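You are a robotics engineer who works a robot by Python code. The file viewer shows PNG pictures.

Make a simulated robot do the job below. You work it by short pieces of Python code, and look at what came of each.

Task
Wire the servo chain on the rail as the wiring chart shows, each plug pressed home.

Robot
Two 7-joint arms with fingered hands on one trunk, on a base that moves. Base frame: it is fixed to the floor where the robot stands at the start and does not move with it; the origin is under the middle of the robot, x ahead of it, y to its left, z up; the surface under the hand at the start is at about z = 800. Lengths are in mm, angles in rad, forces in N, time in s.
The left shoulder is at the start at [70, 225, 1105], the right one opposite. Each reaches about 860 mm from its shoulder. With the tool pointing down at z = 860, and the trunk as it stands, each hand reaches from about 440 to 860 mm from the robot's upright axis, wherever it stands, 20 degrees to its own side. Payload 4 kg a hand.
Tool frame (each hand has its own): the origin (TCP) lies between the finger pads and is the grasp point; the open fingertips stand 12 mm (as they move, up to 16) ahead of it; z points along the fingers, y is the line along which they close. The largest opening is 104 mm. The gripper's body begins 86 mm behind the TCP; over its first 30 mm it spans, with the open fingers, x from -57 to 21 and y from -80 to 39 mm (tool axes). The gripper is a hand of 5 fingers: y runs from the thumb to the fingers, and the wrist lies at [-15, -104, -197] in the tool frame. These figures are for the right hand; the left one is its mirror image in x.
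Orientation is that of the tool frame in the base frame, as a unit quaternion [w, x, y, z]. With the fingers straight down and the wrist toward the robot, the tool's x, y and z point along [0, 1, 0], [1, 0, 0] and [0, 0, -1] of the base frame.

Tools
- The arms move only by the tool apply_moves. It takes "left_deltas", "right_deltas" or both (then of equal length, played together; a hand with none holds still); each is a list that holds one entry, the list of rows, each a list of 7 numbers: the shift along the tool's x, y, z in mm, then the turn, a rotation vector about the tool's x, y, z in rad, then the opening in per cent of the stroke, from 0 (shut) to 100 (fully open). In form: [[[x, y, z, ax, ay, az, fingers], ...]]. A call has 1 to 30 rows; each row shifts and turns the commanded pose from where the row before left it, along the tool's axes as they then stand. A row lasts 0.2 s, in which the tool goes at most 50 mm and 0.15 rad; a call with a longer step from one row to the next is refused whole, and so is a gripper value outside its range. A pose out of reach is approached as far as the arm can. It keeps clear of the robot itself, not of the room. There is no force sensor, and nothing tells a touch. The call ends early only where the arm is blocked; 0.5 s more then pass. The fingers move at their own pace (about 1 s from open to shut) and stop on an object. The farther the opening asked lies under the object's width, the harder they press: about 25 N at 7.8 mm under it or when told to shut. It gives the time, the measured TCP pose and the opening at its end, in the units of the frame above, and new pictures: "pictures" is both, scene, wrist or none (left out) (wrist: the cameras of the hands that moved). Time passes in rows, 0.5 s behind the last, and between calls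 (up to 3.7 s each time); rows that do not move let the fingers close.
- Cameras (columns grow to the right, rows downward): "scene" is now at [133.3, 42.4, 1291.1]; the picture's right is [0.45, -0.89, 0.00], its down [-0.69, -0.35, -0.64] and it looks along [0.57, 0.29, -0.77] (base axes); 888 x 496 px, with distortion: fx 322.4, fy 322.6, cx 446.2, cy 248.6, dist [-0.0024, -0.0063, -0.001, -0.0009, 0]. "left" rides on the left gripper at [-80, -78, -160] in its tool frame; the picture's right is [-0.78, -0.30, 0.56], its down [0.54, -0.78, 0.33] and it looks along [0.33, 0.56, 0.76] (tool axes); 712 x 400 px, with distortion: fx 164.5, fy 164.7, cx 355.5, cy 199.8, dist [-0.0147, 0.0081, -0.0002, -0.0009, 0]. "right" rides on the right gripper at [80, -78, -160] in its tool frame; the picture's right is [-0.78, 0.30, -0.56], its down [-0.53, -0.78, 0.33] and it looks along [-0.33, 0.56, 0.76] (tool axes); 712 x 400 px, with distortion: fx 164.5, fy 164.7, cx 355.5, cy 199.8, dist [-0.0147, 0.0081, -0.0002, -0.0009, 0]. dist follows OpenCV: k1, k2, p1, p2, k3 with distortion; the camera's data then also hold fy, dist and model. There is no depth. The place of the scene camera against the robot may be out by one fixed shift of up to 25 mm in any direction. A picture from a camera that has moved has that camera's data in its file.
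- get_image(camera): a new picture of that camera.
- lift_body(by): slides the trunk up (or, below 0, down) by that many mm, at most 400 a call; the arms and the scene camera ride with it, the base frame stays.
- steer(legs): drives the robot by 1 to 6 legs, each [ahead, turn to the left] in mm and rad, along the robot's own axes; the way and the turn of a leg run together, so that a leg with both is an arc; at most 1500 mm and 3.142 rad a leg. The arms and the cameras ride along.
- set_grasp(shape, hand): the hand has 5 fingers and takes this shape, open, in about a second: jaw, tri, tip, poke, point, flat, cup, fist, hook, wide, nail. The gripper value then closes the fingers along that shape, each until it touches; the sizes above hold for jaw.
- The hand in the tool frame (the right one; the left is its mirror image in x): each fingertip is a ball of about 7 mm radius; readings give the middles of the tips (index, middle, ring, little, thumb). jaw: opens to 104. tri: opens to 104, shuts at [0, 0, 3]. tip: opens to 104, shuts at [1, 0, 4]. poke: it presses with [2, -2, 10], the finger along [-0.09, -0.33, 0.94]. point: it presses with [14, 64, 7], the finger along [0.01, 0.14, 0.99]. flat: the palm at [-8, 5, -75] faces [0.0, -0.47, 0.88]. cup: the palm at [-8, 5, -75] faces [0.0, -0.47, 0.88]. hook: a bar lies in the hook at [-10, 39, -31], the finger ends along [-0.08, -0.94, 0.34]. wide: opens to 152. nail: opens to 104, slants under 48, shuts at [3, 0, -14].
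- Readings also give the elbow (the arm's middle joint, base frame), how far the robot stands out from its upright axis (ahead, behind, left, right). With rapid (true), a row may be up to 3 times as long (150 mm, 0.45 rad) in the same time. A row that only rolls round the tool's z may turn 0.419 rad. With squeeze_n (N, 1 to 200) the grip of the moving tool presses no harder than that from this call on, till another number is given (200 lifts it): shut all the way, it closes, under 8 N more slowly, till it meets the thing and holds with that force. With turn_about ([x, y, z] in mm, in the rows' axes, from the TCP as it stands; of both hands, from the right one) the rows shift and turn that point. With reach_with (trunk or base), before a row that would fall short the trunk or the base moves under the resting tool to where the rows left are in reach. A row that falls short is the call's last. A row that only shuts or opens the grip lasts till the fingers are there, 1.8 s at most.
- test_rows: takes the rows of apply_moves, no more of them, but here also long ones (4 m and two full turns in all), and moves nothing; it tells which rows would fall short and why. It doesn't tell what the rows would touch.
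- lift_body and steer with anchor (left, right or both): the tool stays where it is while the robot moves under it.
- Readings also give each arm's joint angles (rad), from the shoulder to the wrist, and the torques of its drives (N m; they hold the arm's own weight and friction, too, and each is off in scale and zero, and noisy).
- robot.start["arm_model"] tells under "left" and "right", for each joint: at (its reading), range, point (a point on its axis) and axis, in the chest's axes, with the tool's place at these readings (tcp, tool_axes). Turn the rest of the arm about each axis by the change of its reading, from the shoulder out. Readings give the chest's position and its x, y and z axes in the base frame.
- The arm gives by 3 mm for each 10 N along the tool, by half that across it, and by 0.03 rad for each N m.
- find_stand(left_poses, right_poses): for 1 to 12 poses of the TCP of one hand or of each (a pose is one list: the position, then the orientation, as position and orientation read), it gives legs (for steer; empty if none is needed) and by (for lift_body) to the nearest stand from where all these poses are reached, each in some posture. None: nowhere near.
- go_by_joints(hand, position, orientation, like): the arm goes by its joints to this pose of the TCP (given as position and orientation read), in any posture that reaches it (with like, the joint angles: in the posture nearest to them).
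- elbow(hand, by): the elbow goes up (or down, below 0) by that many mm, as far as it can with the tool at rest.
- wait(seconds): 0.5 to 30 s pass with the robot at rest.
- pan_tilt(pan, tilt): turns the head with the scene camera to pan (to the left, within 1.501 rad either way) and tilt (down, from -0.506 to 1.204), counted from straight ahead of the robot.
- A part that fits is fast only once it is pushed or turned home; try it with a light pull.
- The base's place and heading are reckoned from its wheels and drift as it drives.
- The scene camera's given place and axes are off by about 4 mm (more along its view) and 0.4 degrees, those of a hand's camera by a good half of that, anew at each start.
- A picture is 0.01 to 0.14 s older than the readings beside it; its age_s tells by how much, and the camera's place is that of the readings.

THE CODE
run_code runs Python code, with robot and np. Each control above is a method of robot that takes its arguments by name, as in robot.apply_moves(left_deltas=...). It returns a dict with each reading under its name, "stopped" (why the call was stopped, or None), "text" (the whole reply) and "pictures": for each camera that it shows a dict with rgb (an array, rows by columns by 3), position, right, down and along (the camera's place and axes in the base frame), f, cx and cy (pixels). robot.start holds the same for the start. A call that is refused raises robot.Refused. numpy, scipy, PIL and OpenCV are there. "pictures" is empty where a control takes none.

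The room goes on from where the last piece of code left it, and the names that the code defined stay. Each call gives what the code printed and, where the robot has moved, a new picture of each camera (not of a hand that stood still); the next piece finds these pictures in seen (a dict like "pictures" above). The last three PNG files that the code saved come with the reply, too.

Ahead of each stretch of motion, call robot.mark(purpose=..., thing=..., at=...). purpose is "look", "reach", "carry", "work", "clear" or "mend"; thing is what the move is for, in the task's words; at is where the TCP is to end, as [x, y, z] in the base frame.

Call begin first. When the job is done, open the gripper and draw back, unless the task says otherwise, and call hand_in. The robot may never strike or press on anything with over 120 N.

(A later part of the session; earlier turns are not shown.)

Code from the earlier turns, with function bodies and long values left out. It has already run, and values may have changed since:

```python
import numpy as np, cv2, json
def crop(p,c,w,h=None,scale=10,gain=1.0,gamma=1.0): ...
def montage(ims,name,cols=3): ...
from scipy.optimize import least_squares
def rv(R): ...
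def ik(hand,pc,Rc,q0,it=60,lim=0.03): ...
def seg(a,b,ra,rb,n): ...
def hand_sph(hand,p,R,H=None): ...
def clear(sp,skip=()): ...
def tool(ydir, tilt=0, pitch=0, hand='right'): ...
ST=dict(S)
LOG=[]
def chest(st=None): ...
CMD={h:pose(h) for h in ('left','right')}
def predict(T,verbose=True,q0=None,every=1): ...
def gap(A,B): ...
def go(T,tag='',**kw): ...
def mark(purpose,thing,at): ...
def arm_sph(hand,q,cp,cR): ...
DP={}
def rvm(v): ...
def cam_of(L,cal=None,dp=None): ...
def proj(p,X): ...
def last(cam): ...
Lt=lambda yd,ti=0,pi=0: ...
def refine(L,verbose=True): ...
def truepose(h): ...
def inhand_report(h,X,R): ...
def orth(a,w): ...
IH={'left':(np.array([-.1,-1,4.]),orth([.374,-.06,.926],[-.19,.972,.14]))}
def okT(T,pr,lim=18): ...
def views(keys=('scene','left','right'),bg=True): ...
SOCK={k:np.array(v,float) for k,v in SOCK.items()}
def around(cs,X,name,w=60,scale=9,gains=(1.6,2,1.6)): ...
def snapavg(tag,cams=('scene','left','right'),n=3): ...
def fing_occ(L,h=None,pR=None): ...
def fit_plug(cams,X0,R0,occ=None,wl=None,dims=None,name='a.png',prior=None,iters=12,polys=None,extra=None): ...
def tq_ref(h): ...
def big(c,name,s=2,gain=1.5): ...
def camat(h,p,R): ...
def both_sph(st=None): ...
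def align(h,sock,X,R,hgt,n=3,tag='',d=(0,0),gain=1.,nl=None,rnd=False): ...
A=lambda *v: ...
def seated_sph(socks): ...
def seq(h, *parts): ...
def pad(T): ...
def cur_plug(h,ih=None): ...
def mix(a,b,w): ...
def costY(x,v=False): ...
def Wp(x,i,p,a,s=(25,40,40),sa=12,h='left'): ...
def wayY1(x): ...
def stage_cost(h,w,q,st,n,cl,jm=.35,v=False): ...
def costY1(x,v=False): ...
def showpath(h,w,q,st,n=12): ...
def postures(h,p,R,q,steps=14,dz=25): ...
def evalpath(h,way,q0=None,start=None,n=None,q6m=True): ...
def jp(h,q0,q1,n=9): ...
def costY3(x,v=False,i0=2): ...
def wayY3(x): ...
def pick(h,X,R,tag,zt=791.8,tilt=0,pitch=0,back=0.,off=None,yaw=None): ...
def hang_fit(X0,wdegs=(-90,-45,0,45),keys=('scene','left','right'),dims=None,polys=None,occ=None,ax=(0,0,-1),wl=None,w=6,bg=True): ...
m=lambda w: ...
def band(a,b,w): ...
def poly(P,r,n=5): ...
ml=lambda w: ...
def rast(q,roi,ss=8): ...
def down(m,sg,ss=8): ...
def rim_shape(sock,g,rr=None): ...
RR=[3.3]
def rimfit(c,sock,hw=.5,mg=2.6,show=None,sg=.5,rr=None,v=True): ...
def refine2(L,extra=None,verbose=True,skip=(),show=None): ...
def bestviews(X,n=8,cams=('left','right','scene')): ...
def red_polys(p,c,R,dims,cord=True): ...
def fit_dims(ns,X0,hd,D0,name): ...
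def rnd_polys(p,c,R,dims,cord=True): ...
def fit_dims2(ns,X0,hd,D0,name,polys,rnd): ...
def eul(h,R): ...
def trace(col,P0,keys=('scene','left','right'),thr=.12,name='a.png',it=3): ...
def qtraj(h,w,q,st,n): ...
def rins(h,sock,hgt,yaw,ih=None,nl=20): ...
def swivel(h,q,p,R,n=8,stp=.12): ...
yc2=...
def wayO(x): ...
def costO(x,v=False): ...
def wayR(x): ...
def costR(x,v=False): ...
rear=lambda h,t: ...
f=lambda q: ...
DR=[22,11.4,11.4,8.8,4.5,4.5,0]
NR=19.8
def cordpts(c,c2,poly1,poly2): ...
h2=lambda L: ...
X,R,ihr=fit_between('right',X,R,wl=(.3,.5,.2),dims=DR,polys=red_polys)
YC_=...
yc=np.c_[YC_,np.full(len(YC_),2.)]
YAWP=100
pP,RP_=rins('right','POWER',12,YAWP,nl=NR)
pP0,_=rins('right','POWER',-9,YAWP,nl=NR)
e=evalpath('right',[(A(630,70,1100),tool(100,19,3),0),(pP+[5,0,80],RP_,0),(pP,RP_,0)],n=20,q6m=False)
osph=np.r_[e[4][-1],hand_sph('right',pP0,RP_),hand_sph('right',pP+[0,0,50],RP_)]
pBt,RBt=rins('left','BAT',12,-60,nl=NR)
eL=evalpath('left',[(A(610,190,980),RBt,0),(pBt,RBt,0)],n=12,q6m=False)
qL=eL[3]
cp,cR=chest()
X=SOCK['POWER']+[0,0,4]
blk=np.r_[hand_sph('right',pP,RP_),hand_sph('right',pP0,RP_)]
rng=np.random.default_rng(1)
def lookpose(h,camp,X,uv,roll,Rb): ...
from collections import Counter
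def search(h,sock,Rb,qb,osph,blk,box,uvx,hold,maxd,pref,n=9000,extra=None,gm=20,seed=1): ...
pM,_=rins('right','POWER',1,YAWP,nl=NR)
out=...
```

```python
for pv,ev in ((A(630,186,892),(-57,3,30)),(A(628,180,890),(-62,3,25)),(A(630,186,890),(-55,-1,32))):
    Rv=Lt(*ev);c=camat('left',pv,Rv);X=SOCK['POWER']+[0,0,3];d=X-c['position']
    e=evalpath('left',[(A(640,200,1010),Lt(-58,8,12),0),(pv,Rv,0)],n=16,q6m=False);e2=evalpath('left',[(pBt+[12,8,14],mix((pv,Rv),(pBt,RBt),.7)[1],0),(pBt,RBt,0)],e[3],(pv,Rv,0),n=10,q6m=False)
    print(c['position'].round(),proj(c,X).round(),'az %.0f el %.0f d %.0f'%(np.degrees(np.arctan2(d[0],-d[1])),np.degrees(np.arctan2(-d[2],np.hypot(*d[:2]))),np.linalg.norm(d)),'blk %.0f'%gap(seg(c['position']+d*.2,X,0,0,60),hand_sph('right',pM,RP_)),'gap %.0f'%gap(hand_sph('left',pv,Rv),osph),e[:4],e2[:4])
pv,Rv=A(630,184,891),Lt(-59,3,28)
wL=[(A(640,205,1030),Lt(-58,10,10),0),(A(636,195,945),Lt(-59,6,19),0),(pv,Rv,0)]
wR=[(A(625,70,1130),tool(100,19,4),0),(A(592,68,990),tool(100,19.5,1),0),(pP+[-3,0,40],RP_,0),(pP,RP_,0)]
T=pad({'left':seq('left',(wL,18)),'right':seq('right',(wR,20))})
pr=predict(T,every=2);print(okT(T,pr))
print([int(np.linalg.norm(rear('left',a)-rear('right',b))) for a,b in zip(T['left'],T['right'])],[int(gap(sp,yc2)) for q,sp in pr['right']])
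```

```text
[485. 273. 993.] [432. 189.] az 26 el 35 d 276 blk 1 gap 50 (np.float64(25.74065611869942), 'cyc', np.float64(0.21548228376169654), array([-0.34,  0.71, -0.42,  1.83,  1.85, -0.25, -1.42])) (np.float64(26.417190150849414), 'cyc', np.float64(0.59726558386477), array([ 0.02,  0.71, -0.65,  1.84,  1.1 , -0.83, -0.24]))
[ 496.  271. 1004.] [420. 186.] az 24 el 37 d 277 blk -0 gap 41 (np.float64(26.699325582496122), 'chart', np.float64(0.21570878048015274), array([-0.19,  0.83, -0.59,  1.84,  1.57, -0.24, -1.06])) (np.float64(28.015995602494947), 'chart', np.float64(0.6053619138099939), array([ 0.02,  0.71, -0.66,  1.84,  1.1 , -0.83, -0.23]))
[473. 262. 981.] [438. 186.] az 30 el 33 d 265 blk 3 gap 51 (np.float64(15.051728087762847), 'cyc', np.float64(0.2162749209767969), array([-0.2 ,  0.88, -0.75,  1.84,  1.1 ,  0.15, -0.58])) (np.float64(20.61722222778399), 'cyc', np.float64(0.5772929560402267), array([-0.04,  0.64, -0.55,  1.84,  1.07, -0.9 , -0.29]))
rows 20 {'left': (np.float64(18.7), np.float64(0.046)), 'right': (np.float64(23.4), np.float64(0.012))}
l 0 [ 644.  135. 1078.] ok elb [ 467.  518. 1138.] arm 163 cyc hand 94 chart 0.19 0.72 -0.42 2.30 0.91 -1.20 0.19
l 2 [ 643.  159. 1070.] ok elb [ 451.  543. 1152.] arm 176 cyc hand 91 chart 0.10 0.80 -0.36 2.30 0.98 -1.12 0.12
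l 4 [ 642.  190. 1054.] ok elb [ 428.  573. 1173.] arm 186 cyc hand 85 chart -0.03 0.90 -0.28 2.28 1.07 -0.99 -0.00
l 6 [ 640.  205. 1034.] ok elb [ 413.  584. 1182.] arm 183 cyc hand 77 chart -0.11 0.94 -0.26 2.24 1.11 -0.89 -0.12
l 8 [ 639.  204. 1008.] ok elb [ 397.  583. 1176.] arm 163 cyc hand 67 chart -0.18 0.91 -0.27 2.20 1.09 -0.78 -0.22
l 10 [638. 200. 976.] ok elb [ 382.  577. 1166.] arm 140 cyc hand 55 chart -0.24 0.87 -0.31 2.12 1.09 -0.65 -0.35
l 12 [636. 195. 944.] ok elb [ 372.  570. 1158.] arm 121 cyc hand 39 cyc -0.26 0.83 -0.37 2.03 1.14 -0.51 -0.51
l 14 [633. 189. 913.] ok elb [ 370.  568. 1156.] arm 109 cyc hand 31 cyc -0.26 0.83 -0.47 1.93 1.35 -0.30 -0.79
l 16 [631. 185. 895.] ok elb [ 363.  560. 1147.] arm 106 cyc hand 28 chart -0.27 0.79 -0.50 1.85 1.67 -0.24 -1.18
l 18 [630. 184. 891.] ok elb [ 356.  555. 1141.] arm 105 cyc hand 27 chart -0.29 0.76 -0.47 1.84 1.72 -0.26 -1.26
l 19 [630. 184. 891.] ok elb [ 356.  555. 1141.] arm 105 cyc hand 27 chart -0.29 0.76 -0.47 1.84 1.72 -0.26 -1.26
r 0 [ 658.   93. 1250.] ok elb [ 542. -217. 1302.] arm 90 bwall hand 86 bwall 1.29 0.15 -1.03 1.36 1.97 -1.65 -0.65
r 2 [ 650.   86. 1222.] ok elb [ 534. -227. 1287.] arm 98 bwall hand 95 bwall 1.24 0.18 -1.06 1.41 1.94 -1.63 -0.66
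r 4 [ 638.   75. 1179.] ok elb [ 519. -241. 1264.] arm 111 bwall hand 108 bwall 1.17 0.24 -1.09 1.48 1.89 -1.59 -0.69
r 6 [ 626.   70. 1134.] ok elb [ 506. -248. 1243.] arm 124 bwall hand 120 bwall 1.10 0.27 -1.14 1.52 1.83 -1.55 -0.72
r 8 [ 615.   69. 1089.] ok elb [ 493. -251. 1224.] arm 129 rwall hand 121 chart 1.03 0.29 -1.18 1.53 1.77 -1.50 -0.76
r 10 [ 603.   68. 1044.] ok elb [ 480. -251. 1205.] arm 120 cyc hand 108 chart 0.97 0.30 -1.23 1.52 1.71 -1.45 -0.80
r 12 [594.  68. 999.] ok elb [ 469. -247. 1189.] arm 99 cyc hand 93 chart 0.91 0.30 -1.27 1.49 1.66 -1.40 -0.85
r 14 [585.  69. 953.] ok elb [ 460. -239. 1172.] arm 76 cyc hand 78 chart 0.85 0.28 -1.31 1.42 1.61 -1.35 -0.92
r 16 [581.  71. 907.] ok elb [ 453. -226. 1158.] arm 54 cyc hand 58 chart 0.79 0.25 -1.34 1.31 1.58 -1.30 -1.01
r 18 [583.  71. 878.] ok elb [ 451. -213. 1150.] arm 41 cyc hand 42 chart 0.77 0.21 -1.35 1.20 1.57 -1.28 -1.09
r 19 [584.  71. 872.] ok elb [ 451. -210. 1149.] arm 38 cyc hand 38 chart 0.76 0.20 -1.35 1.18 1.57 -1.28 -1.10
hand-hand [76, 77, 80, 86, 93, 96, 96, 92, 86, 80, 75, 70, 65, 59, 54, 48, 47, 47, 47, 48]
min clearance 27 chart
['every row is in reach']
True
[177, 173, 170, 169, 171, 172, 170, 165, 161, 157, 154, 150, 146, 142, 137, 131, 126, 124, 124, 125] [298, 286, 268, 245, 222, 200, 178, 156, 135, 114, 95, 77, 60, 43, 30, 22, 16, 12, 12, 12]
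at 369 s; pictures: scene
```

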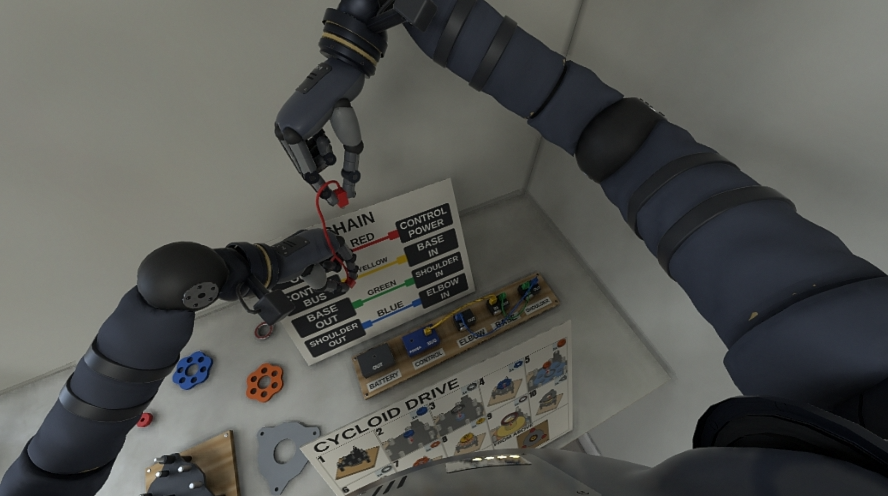

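```python
mark('carry','red plug to CONTROL POWER',pP);go(T,'hoverPW');s=snapavg('hoverPW')
for k in ('left','right'): big(s[k],k[0]+'_.png')
cs=views(bg=False);around(cs,SOCK['POWER']+[0,0,18],'b.png',w=56,scale=11)
```

```text
left err [1.3  0.39 1.6 ] deg [ 0.2  -0.28  0.24]
right err [-1.94 -1.69  0.24] deg [-0.06 -0.17  0.29]
t 373.5 chest [ 228.42  127.64 1382.7 ] head -14.3
left p [631.3  184.39 892.6 ] open 7.4 elbow [ 356.19  556.43 1142.8 ] q -0.29 0.76 -0.48 1.84 1.71 -0.25 -1.25 arm 104 cyc hand 28 chart
right p [581.63  69.07 872.4 ] open 4.3 elbow [ 451.38 -208.1  1151.  ] q 0.77 0.20 -1.36 1.17 1.57 -1.27 -1.11 arm 40 cyc hand 40 chart
at 373 s; pictures: scene, right, left, l_.png, r_.png, b.png
```

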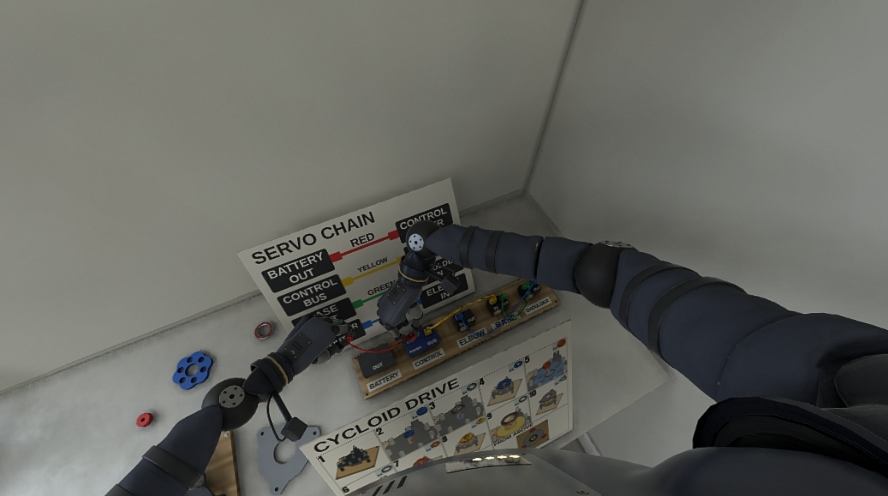

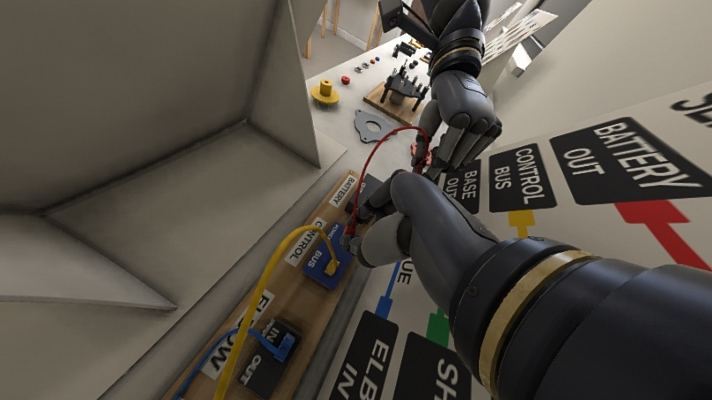

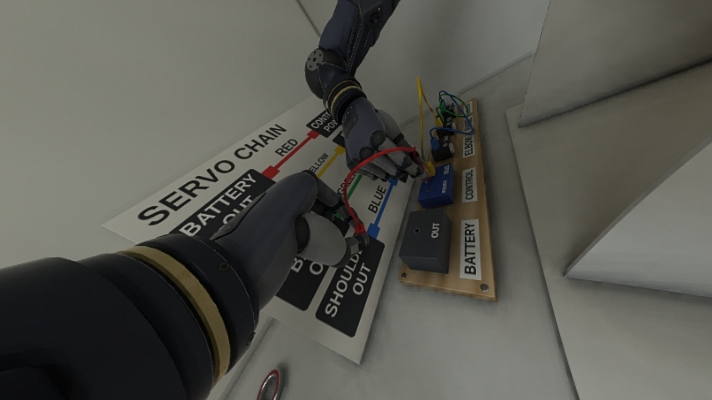

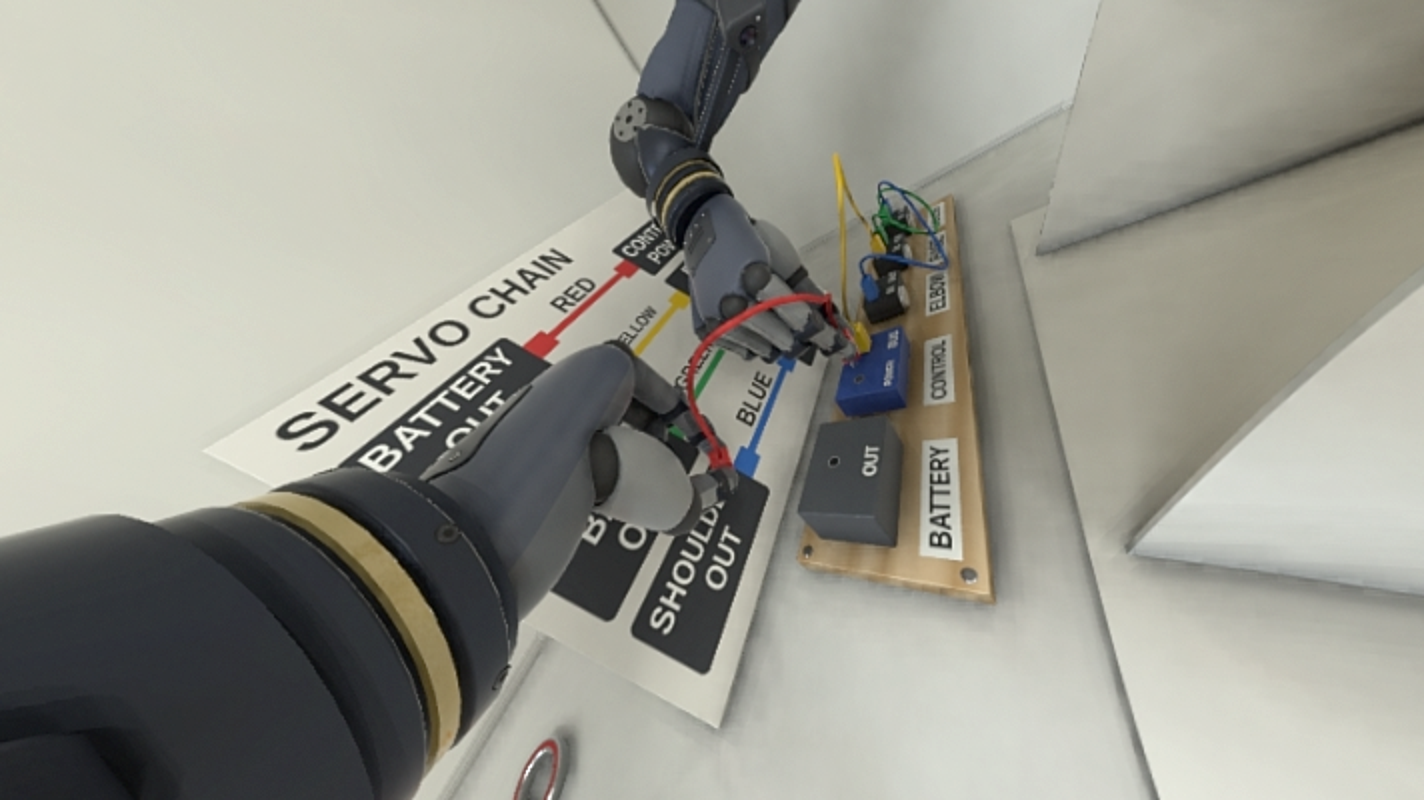

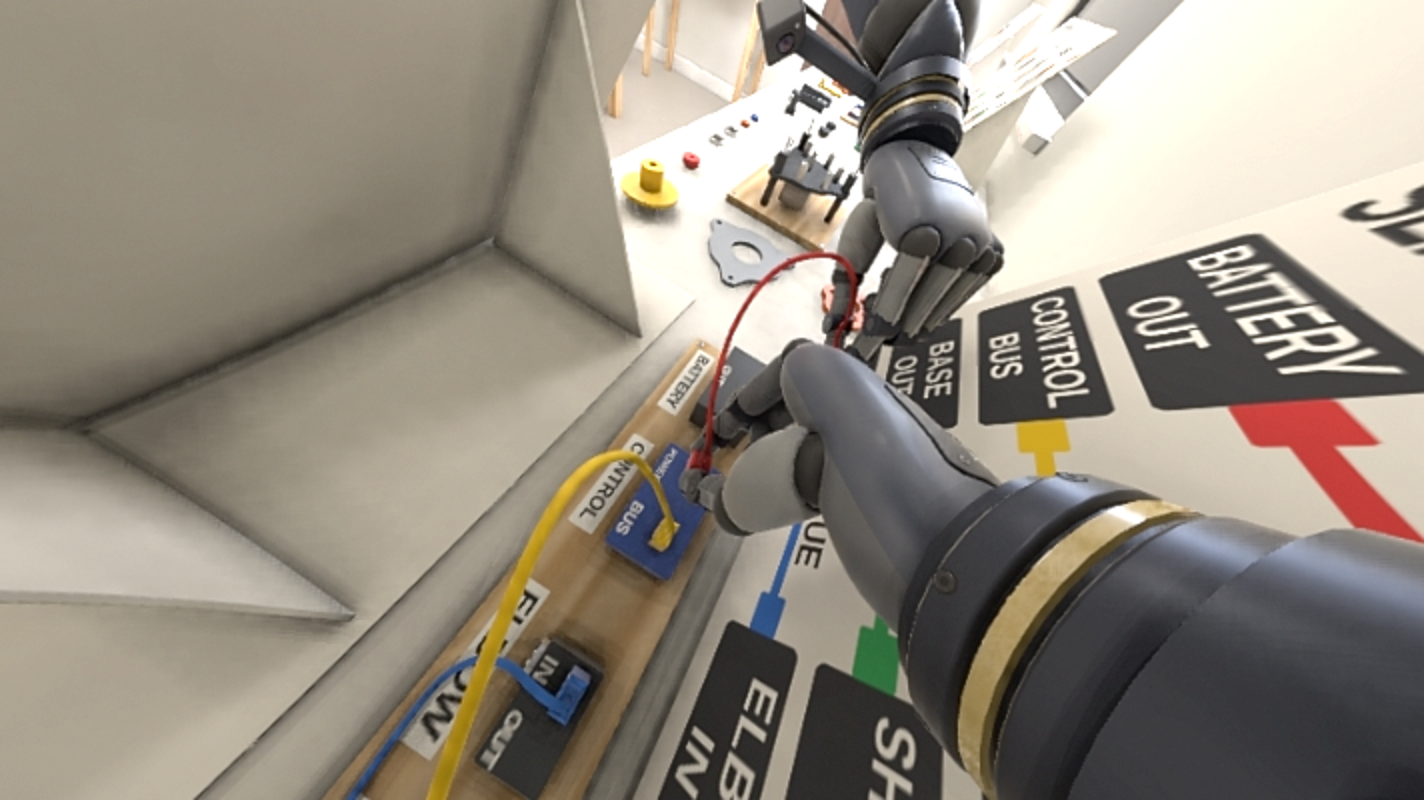

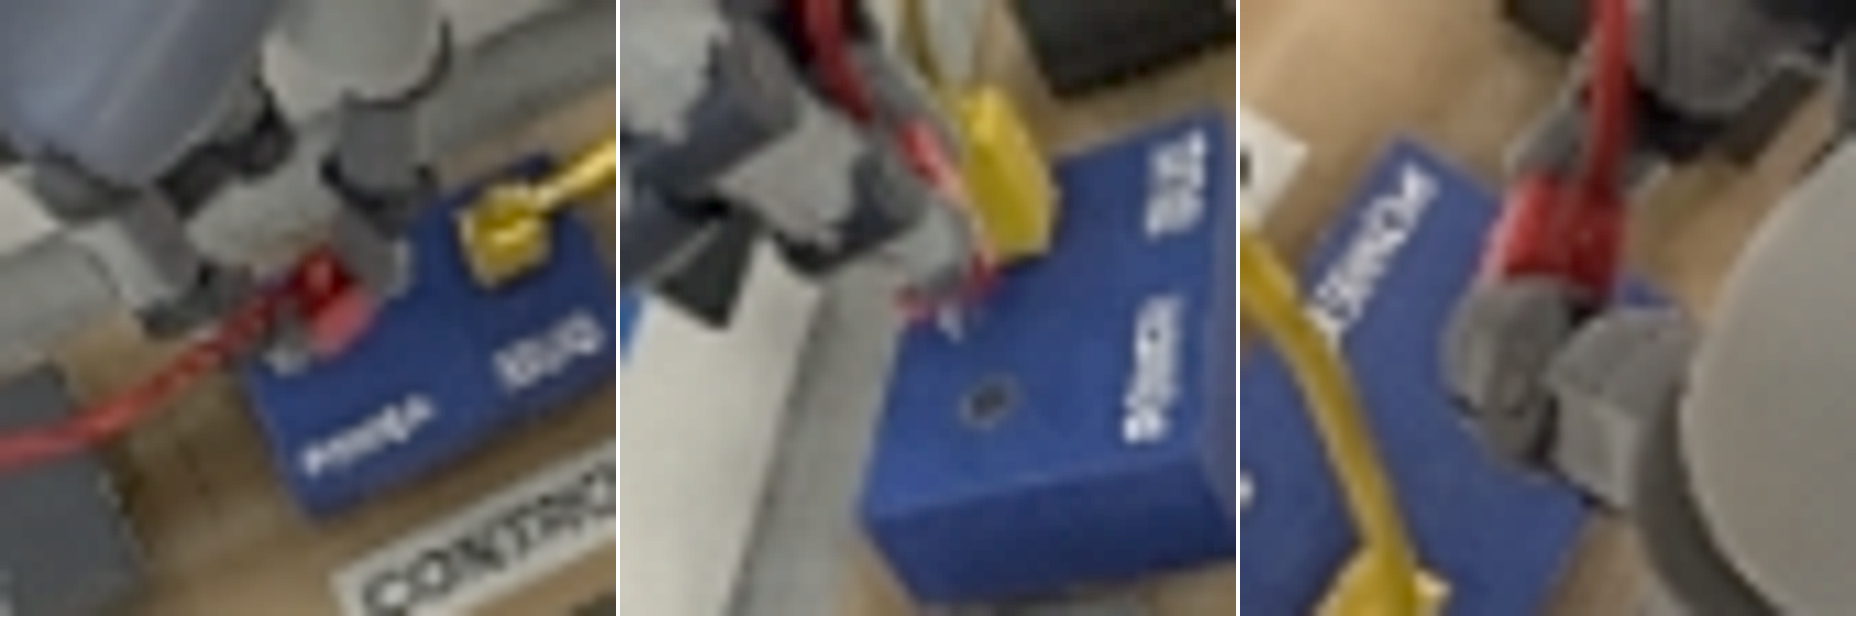

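```python
def sockfit(sock,tags,rr):
    obs=[];seen_=set()
    for L in LOG:
        if L['tag'] not in tags or L['cam']=='scene' or (L['tag'],L['cam']) in seen_: continue
        seen_.add((L['tag'],L['cam']));c=cam_of(L);d=(SOCK[sock]-c['position'])@c['R']
        if d[2]<40 or np.linalg.norm(d)>330: continue
        uv=proj(c,SOCK[sock])
        if not(15<uv[0]<697 and 15<uv[1]<385) or gap(seg(c['position']+(SOCK[sock]-c['position'])*.3,SOCK[sock],0,0,60),both_sph(L['st']))<5: continue
        c=refine(L,False);x,rms=rimfit(c,sock,rr=rr,v=False);obs.append((c,proj(c,SOCK[sock])+x));print('  ',L['tag'],L['cam'],'d %.0f'%np.linalg.norm(d),x,'rms %.1f'%rms)
    X=least_squares(lambda X:np.r_[np.concatenate([(proj(c,X)-uv)/.2 for c,uv in obs]),(X-SOCK[sock])/2],SOCK[sock],loss='soft_l1').x;print(sock,X,X-SOCK[sock],[np.round(np.linalg.norm(proj(c,X)-uv),2) for c,uv in obs]);return X
tags=('y_down','y_hover','mouthBUS','inBUS','hoverBI','mouthBI','r1','hoverPW','b14','b15')
c=refine([L for L in LOG if L['tag']=='y_hover' and L['cam']=='left'][0],False)
for rr in (2.6,2.9,3.2,3.5): print(rr,rimfit(c,'BAT',rr=rr,v=False),rimfit(c,'POWER',rr=rr,v=False))
XPW=sockfit('POWER',tags,3.2);XBA=sockfit('BAT',tags,3.2)
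def ov(keys,h,sock,w=30,name='a.png',ih=None):
    ims=[];X,R=cur_plug(h,ih)
    for k in keys:
        c=cam_of(last(k));im,o=crop(c,proj(c,(X+SOCK[sock])/2),w,w,scale=600//w,gain=2.6,gamma=.8);sc=600//w;raw=im.copy();f=lambda q:((proj(c,q)-o+.5)*sc*16).astype(np.int32)
        for l,q in red_polys(c,X,R,DR,False): cv2.polylines(im,[cv2.convexHull(f(q))],True,(255,0,255),1,cv2.LINE_AA,4)
        cv2.polylines(im,[f(rim_shape(sock,0,3.2))],True,(0,255,255),1,cv2.LINE_AA,4);ims.append((raw,im))
    montage([i[0] for i in ims]+[i[1] for i in ims],name,len(keys))
def rprep(h,sock,ih=None):
    X,R=cur_plug(h,ih);tip=X+R[:,0]*NR;print('tip-socket',np.round(tip-SOCK[sock],2),'shoulder gap %.2f'%(X+R[:,0]*11-SOCK[sock])[2],'tilt',np.round(np.degrees(R[:2,0]),1),'true-cmd',truepose(h)[0]-CMD[h][0]);return X,R
for k in ('scene','left','right'): refine(last(k))
X,R=rprep('right','POWER');ov(('scene','left','right'),'right','POWER')
```

```text
2.6 (array([0.21, 0.24]), np.float64(7.772407385632317)) (array([-0.03,  0.12]), np.float64(6.010760996083851))
2.9 (array([0.2 , 0.24]), np.float64(7.029940999639256)) (array([0.01, 0.14]), np.float64(4.89131449969361))
3.2 (array([0.2 , 0.22]), np.float64(4.3268240508264855)) (array([0.01, 0.11]), np.float64(3.2664447044802953))
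3.5 (array([0.18, 0.2 ]), np.float64(2.334352817350855)) (array([0.01, 0.06]), np.float64(2.8744365170297344))
   b14 left d 217 [0.03 0.12] rms 5.7
   y_down left d 317 [ 0.03 -0.  ] rms 2.0
   y_hover left d 230 [0.01 0.11] rms 3.3
   y_hover right d 261 [-0.24 -0.26] rms 2.9
   mouthBUS left d 215 [-0.04  0.16] rms 3.5
   mouthBUS right d 261 [-0.26 -0.19] rms 2.3
   inBUS left d 202 [0.12 0.12] rms 4.4
   inBUS right d 263 [-0.07 -0.07] rms 1.6
   hoverBI right d 308 [ 0.12 -0.25] rms 1.7
   mouthBI right d 302 [-0.12 -0.11] rms 2.3
   hoverPW left d 279 [-0.14 -0.3 ] rms 1.9
POWER [583.87  68.7  834.52] [-0.03  0.1   0.22] [np.float64(0.07), np.float64(0.06), np.float64(0.04), np.float64(0.18), np.float64(0.1), np.float64(0.17), np.float64(0.14), np.float64(0.11), np.float64(0.33), np.float64(0.07), np.float64(0.26)]
   y_down left d 312 [0.06 0.22] rms 3.2
   y_hover left d 230 [0.2  0.22] rms 4.3
   y_hover right d 320 [-0.09 -0.24] rms 5.1
   mouthBUS left d 214 [0.15 0.24] rms 7.1
   mouthBUS right d 321 [-0.28 -0.35] rms 5.1
   inBUS left d 196 [0.33 0.24] rms 7.3
   inBUS right d 321 [-0.51 -0.34] rms 4.5
   hoverPW left d 217 [-0.1  -0.34] rms 4.0
BAT [583.69 153.62 844.6 ] [-0.21  0.02  0.5 ] [np.float64(0.15), np.float64(0.03), np.float64(0.24), np.float64(0.03), np.float64(0.02), np.float64(0.12), np.float64(0.21), np.float64(0.13)]
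refine scene 43 med 0.02 [ 0.01 -0.24  0.27] [0.03, 0.02, -0.01]
refine left 17 med 0.07 [-0.33  0.14  0.61] [0.0, 0.11, -0.01]
refine right 11 med 0.06 [-0.77  1.39 -0.25] [0.01, 0.05, -0.08]
tip-socket [-2.93 -1.75 11.42] shoulder gap 20.22 tilt [ 0.2 -0.2] true-cmd [-3.03 -1.68 -0.58]
at 373 s; pictures: a.png
```

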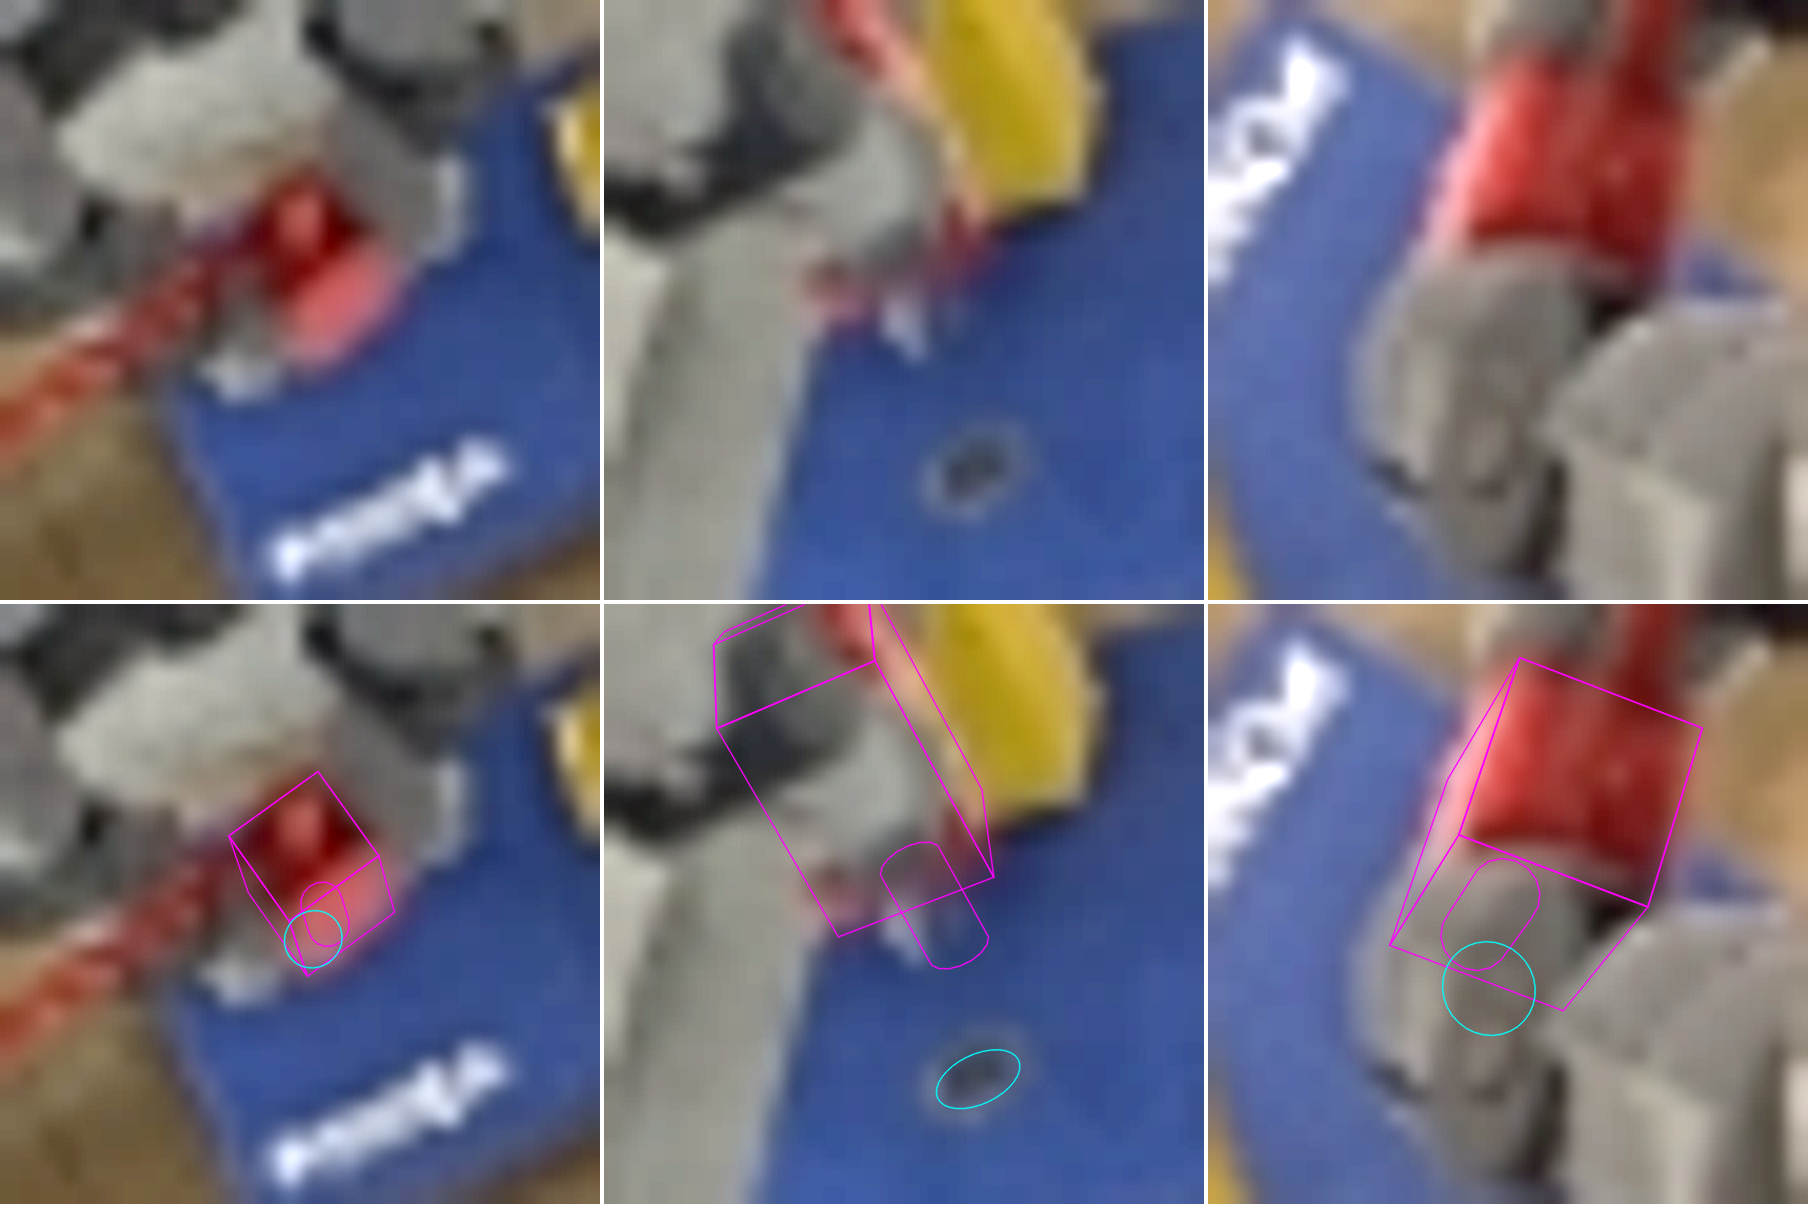

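```python
SOCK['POWER']=XPW;SOCK['BAT']=XBA;RR[0]=3.45
def rfit(h,sock,keys=('scene','left','right'),wl=(.2,.5,.2),pin=None,ps=1.,name='b.png',upd_=True):
    cs=[dict(refine(last(k),False)) for k in keys]
    if pin:
        i=keys.index(pin[0]);L=last(pin[0]);c=cs[i];X=SOCK[sock];J=np.array([(proj(c,X+e)-proj(c,X-e))/2 for e in np.eye(3)]).T
        DP[L['n']]=DP.get(L['n'],np.zeros(6)).copy();DP[L['n']][:3]-=np.linalg.pinv(J)@pin[1];cs[i]=dict(cam_of(L))
    for c in cs:
        r=c['rgb'].astype(float);ye=((r[...,1]-r[...,2])>22)&((r[...,0]-r[...,2])>40)&(r[...,1]>.62*r[...,0]);c['keep']=cv2.dilate(ye.astype(np.uint8),np.ones((3,3),np.uint8))==0
    X0,R0=cur_plug(h);oc=fing_occ(last(h),h,truepose(h));pt,Rt=truepose(h);ft=np.array(ST[h+'_fingertips']);mid=pt+Rt@(ft[0]+ft[4])/2
    X,R=fit_plug(cs,X0,R0,occ=[oc]*len(cs),wl=list(wl),dims=DR,polys=red_polys,name=name,prior=lambda X,R:np.r_[(X-X0)/1./ps,rv(R@R0.T)/.04/ps,(X-mid)@R[:,1]/.8])
    ih=inhand_report(h,X,R)
    if upd_: IH[h]=ih
    return rprep(h,sock,ih)
snapavg('hoverPW',n=5);c=refine(last('left'));pxP,_=rimfit(c,'POWER');ihP0=IH['right']
X,R=rfit('right','POWER',pin=('left',pxP));ov(('scene','left','right'),'right','POWER')
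```

```text
refine left 17 med 0.07 [-0.33  0.14  0.61] [0.0, 0.11, -0.01]
rimfit POWER px [-0.04 -0.23] sd [0.07 0.06] rms 1.67 levels [ 22.06  -0.6    8.57  23.41 -11.1 ]
plug [580.92, 66.74, 866.31] axis [0.033, -0.007, -0.999] width [-0.223, 0.975, -0.014] sd [0.12, 0.17, 0.25] [1.3, 0.6, 1.4] rms 4.24
plug in tool [-1.73, -2.35, 4.98] pinch mid [ 0.2  -2.2   3.35] pinch in plug frame [-2.22, 0.19, -1.19] axis in tool [-0.365, -0.01, 0.931] width in tool [0.039, 0.999, 0.026]
tip-socket [-2.29 -2.09 12.  ] shoulder gap 20.80 tilt [ 1.9 -0.4] true-cmd [-3.03 -1.69 -0.58]
at 373 s; pictures: b.png, a.png
```

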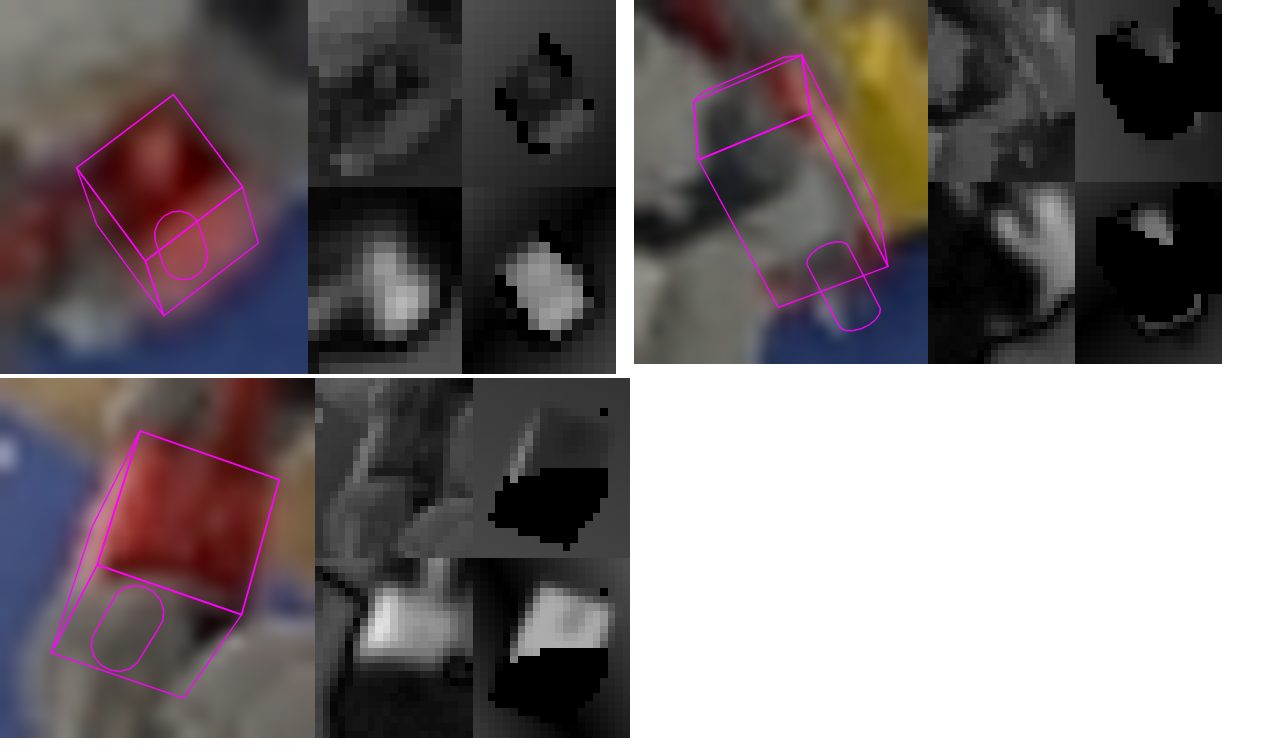

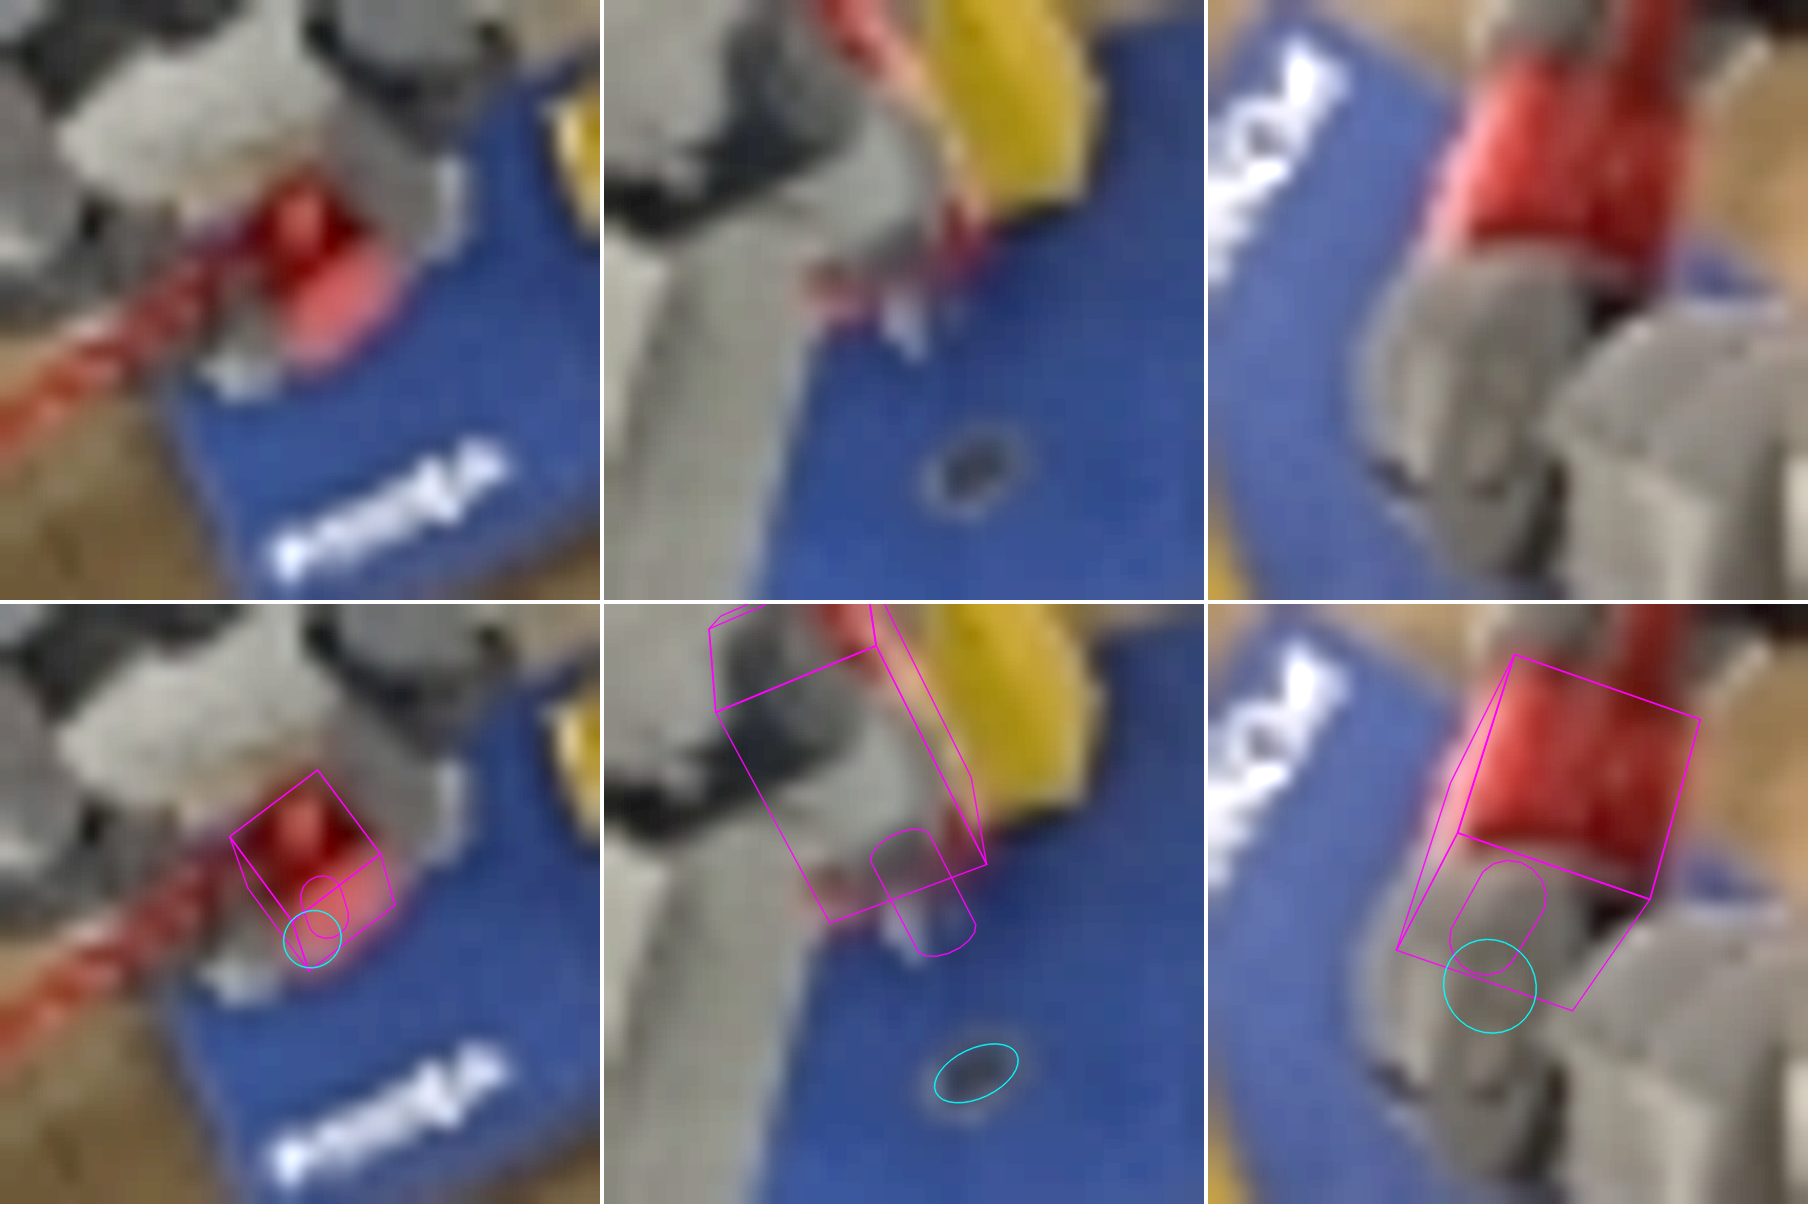

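```python
mark('work','red plug into CONTROL POWER',CMD['right'][0]-[0,0,21])
align('right','POWER',X,R,1.8,4,'mouthPW',d=(-.3,-.1),gain=.6,nl=NR,rnd=True)
snapavg('mouthPW',n=5);tq_ref('right')
X,R=rfit('right','POWER',pin=('left',pxP));ov(('scene','left','right'),'right','POWER')
```

```text
align rot [0.23 1.15 0.  ] shift [  1.99   1.99 -10.2 ]
step right [  1.99   1.99 -10.2 ] read err [-2.02 -0.68  0.62] open 4.3 tq [12.82, -3.07, 5.93, 4.37, 0.54, -0.09, -0.11]
plug [582.46, 68.74, 856.93] axis [0.032, -0.016, -0.999] width [-0.225, 0.974, -0.023] sd [0.11, 0.16, 0.27] [1.3, 0.6, 1.3] rms 4.22
plug in tool [-1.49, -2.32, 4.88] pinch mid [ 0.2  -2.2   3.35] pinch in plug frame [-2.06, 0.11, -0.99] axis in tool [-0.376, -0.029, 0.926] width in tool [0.035, 0.998, 0.046]
tip-socket [-0.78 -0.27  2.63] shoulder gap 11.42 tilt [ 1.9 -0.9] true-cmd [-3.7  -1.62  0.06]
at 375 s; pictures: scene, right, b.png, a.png
```

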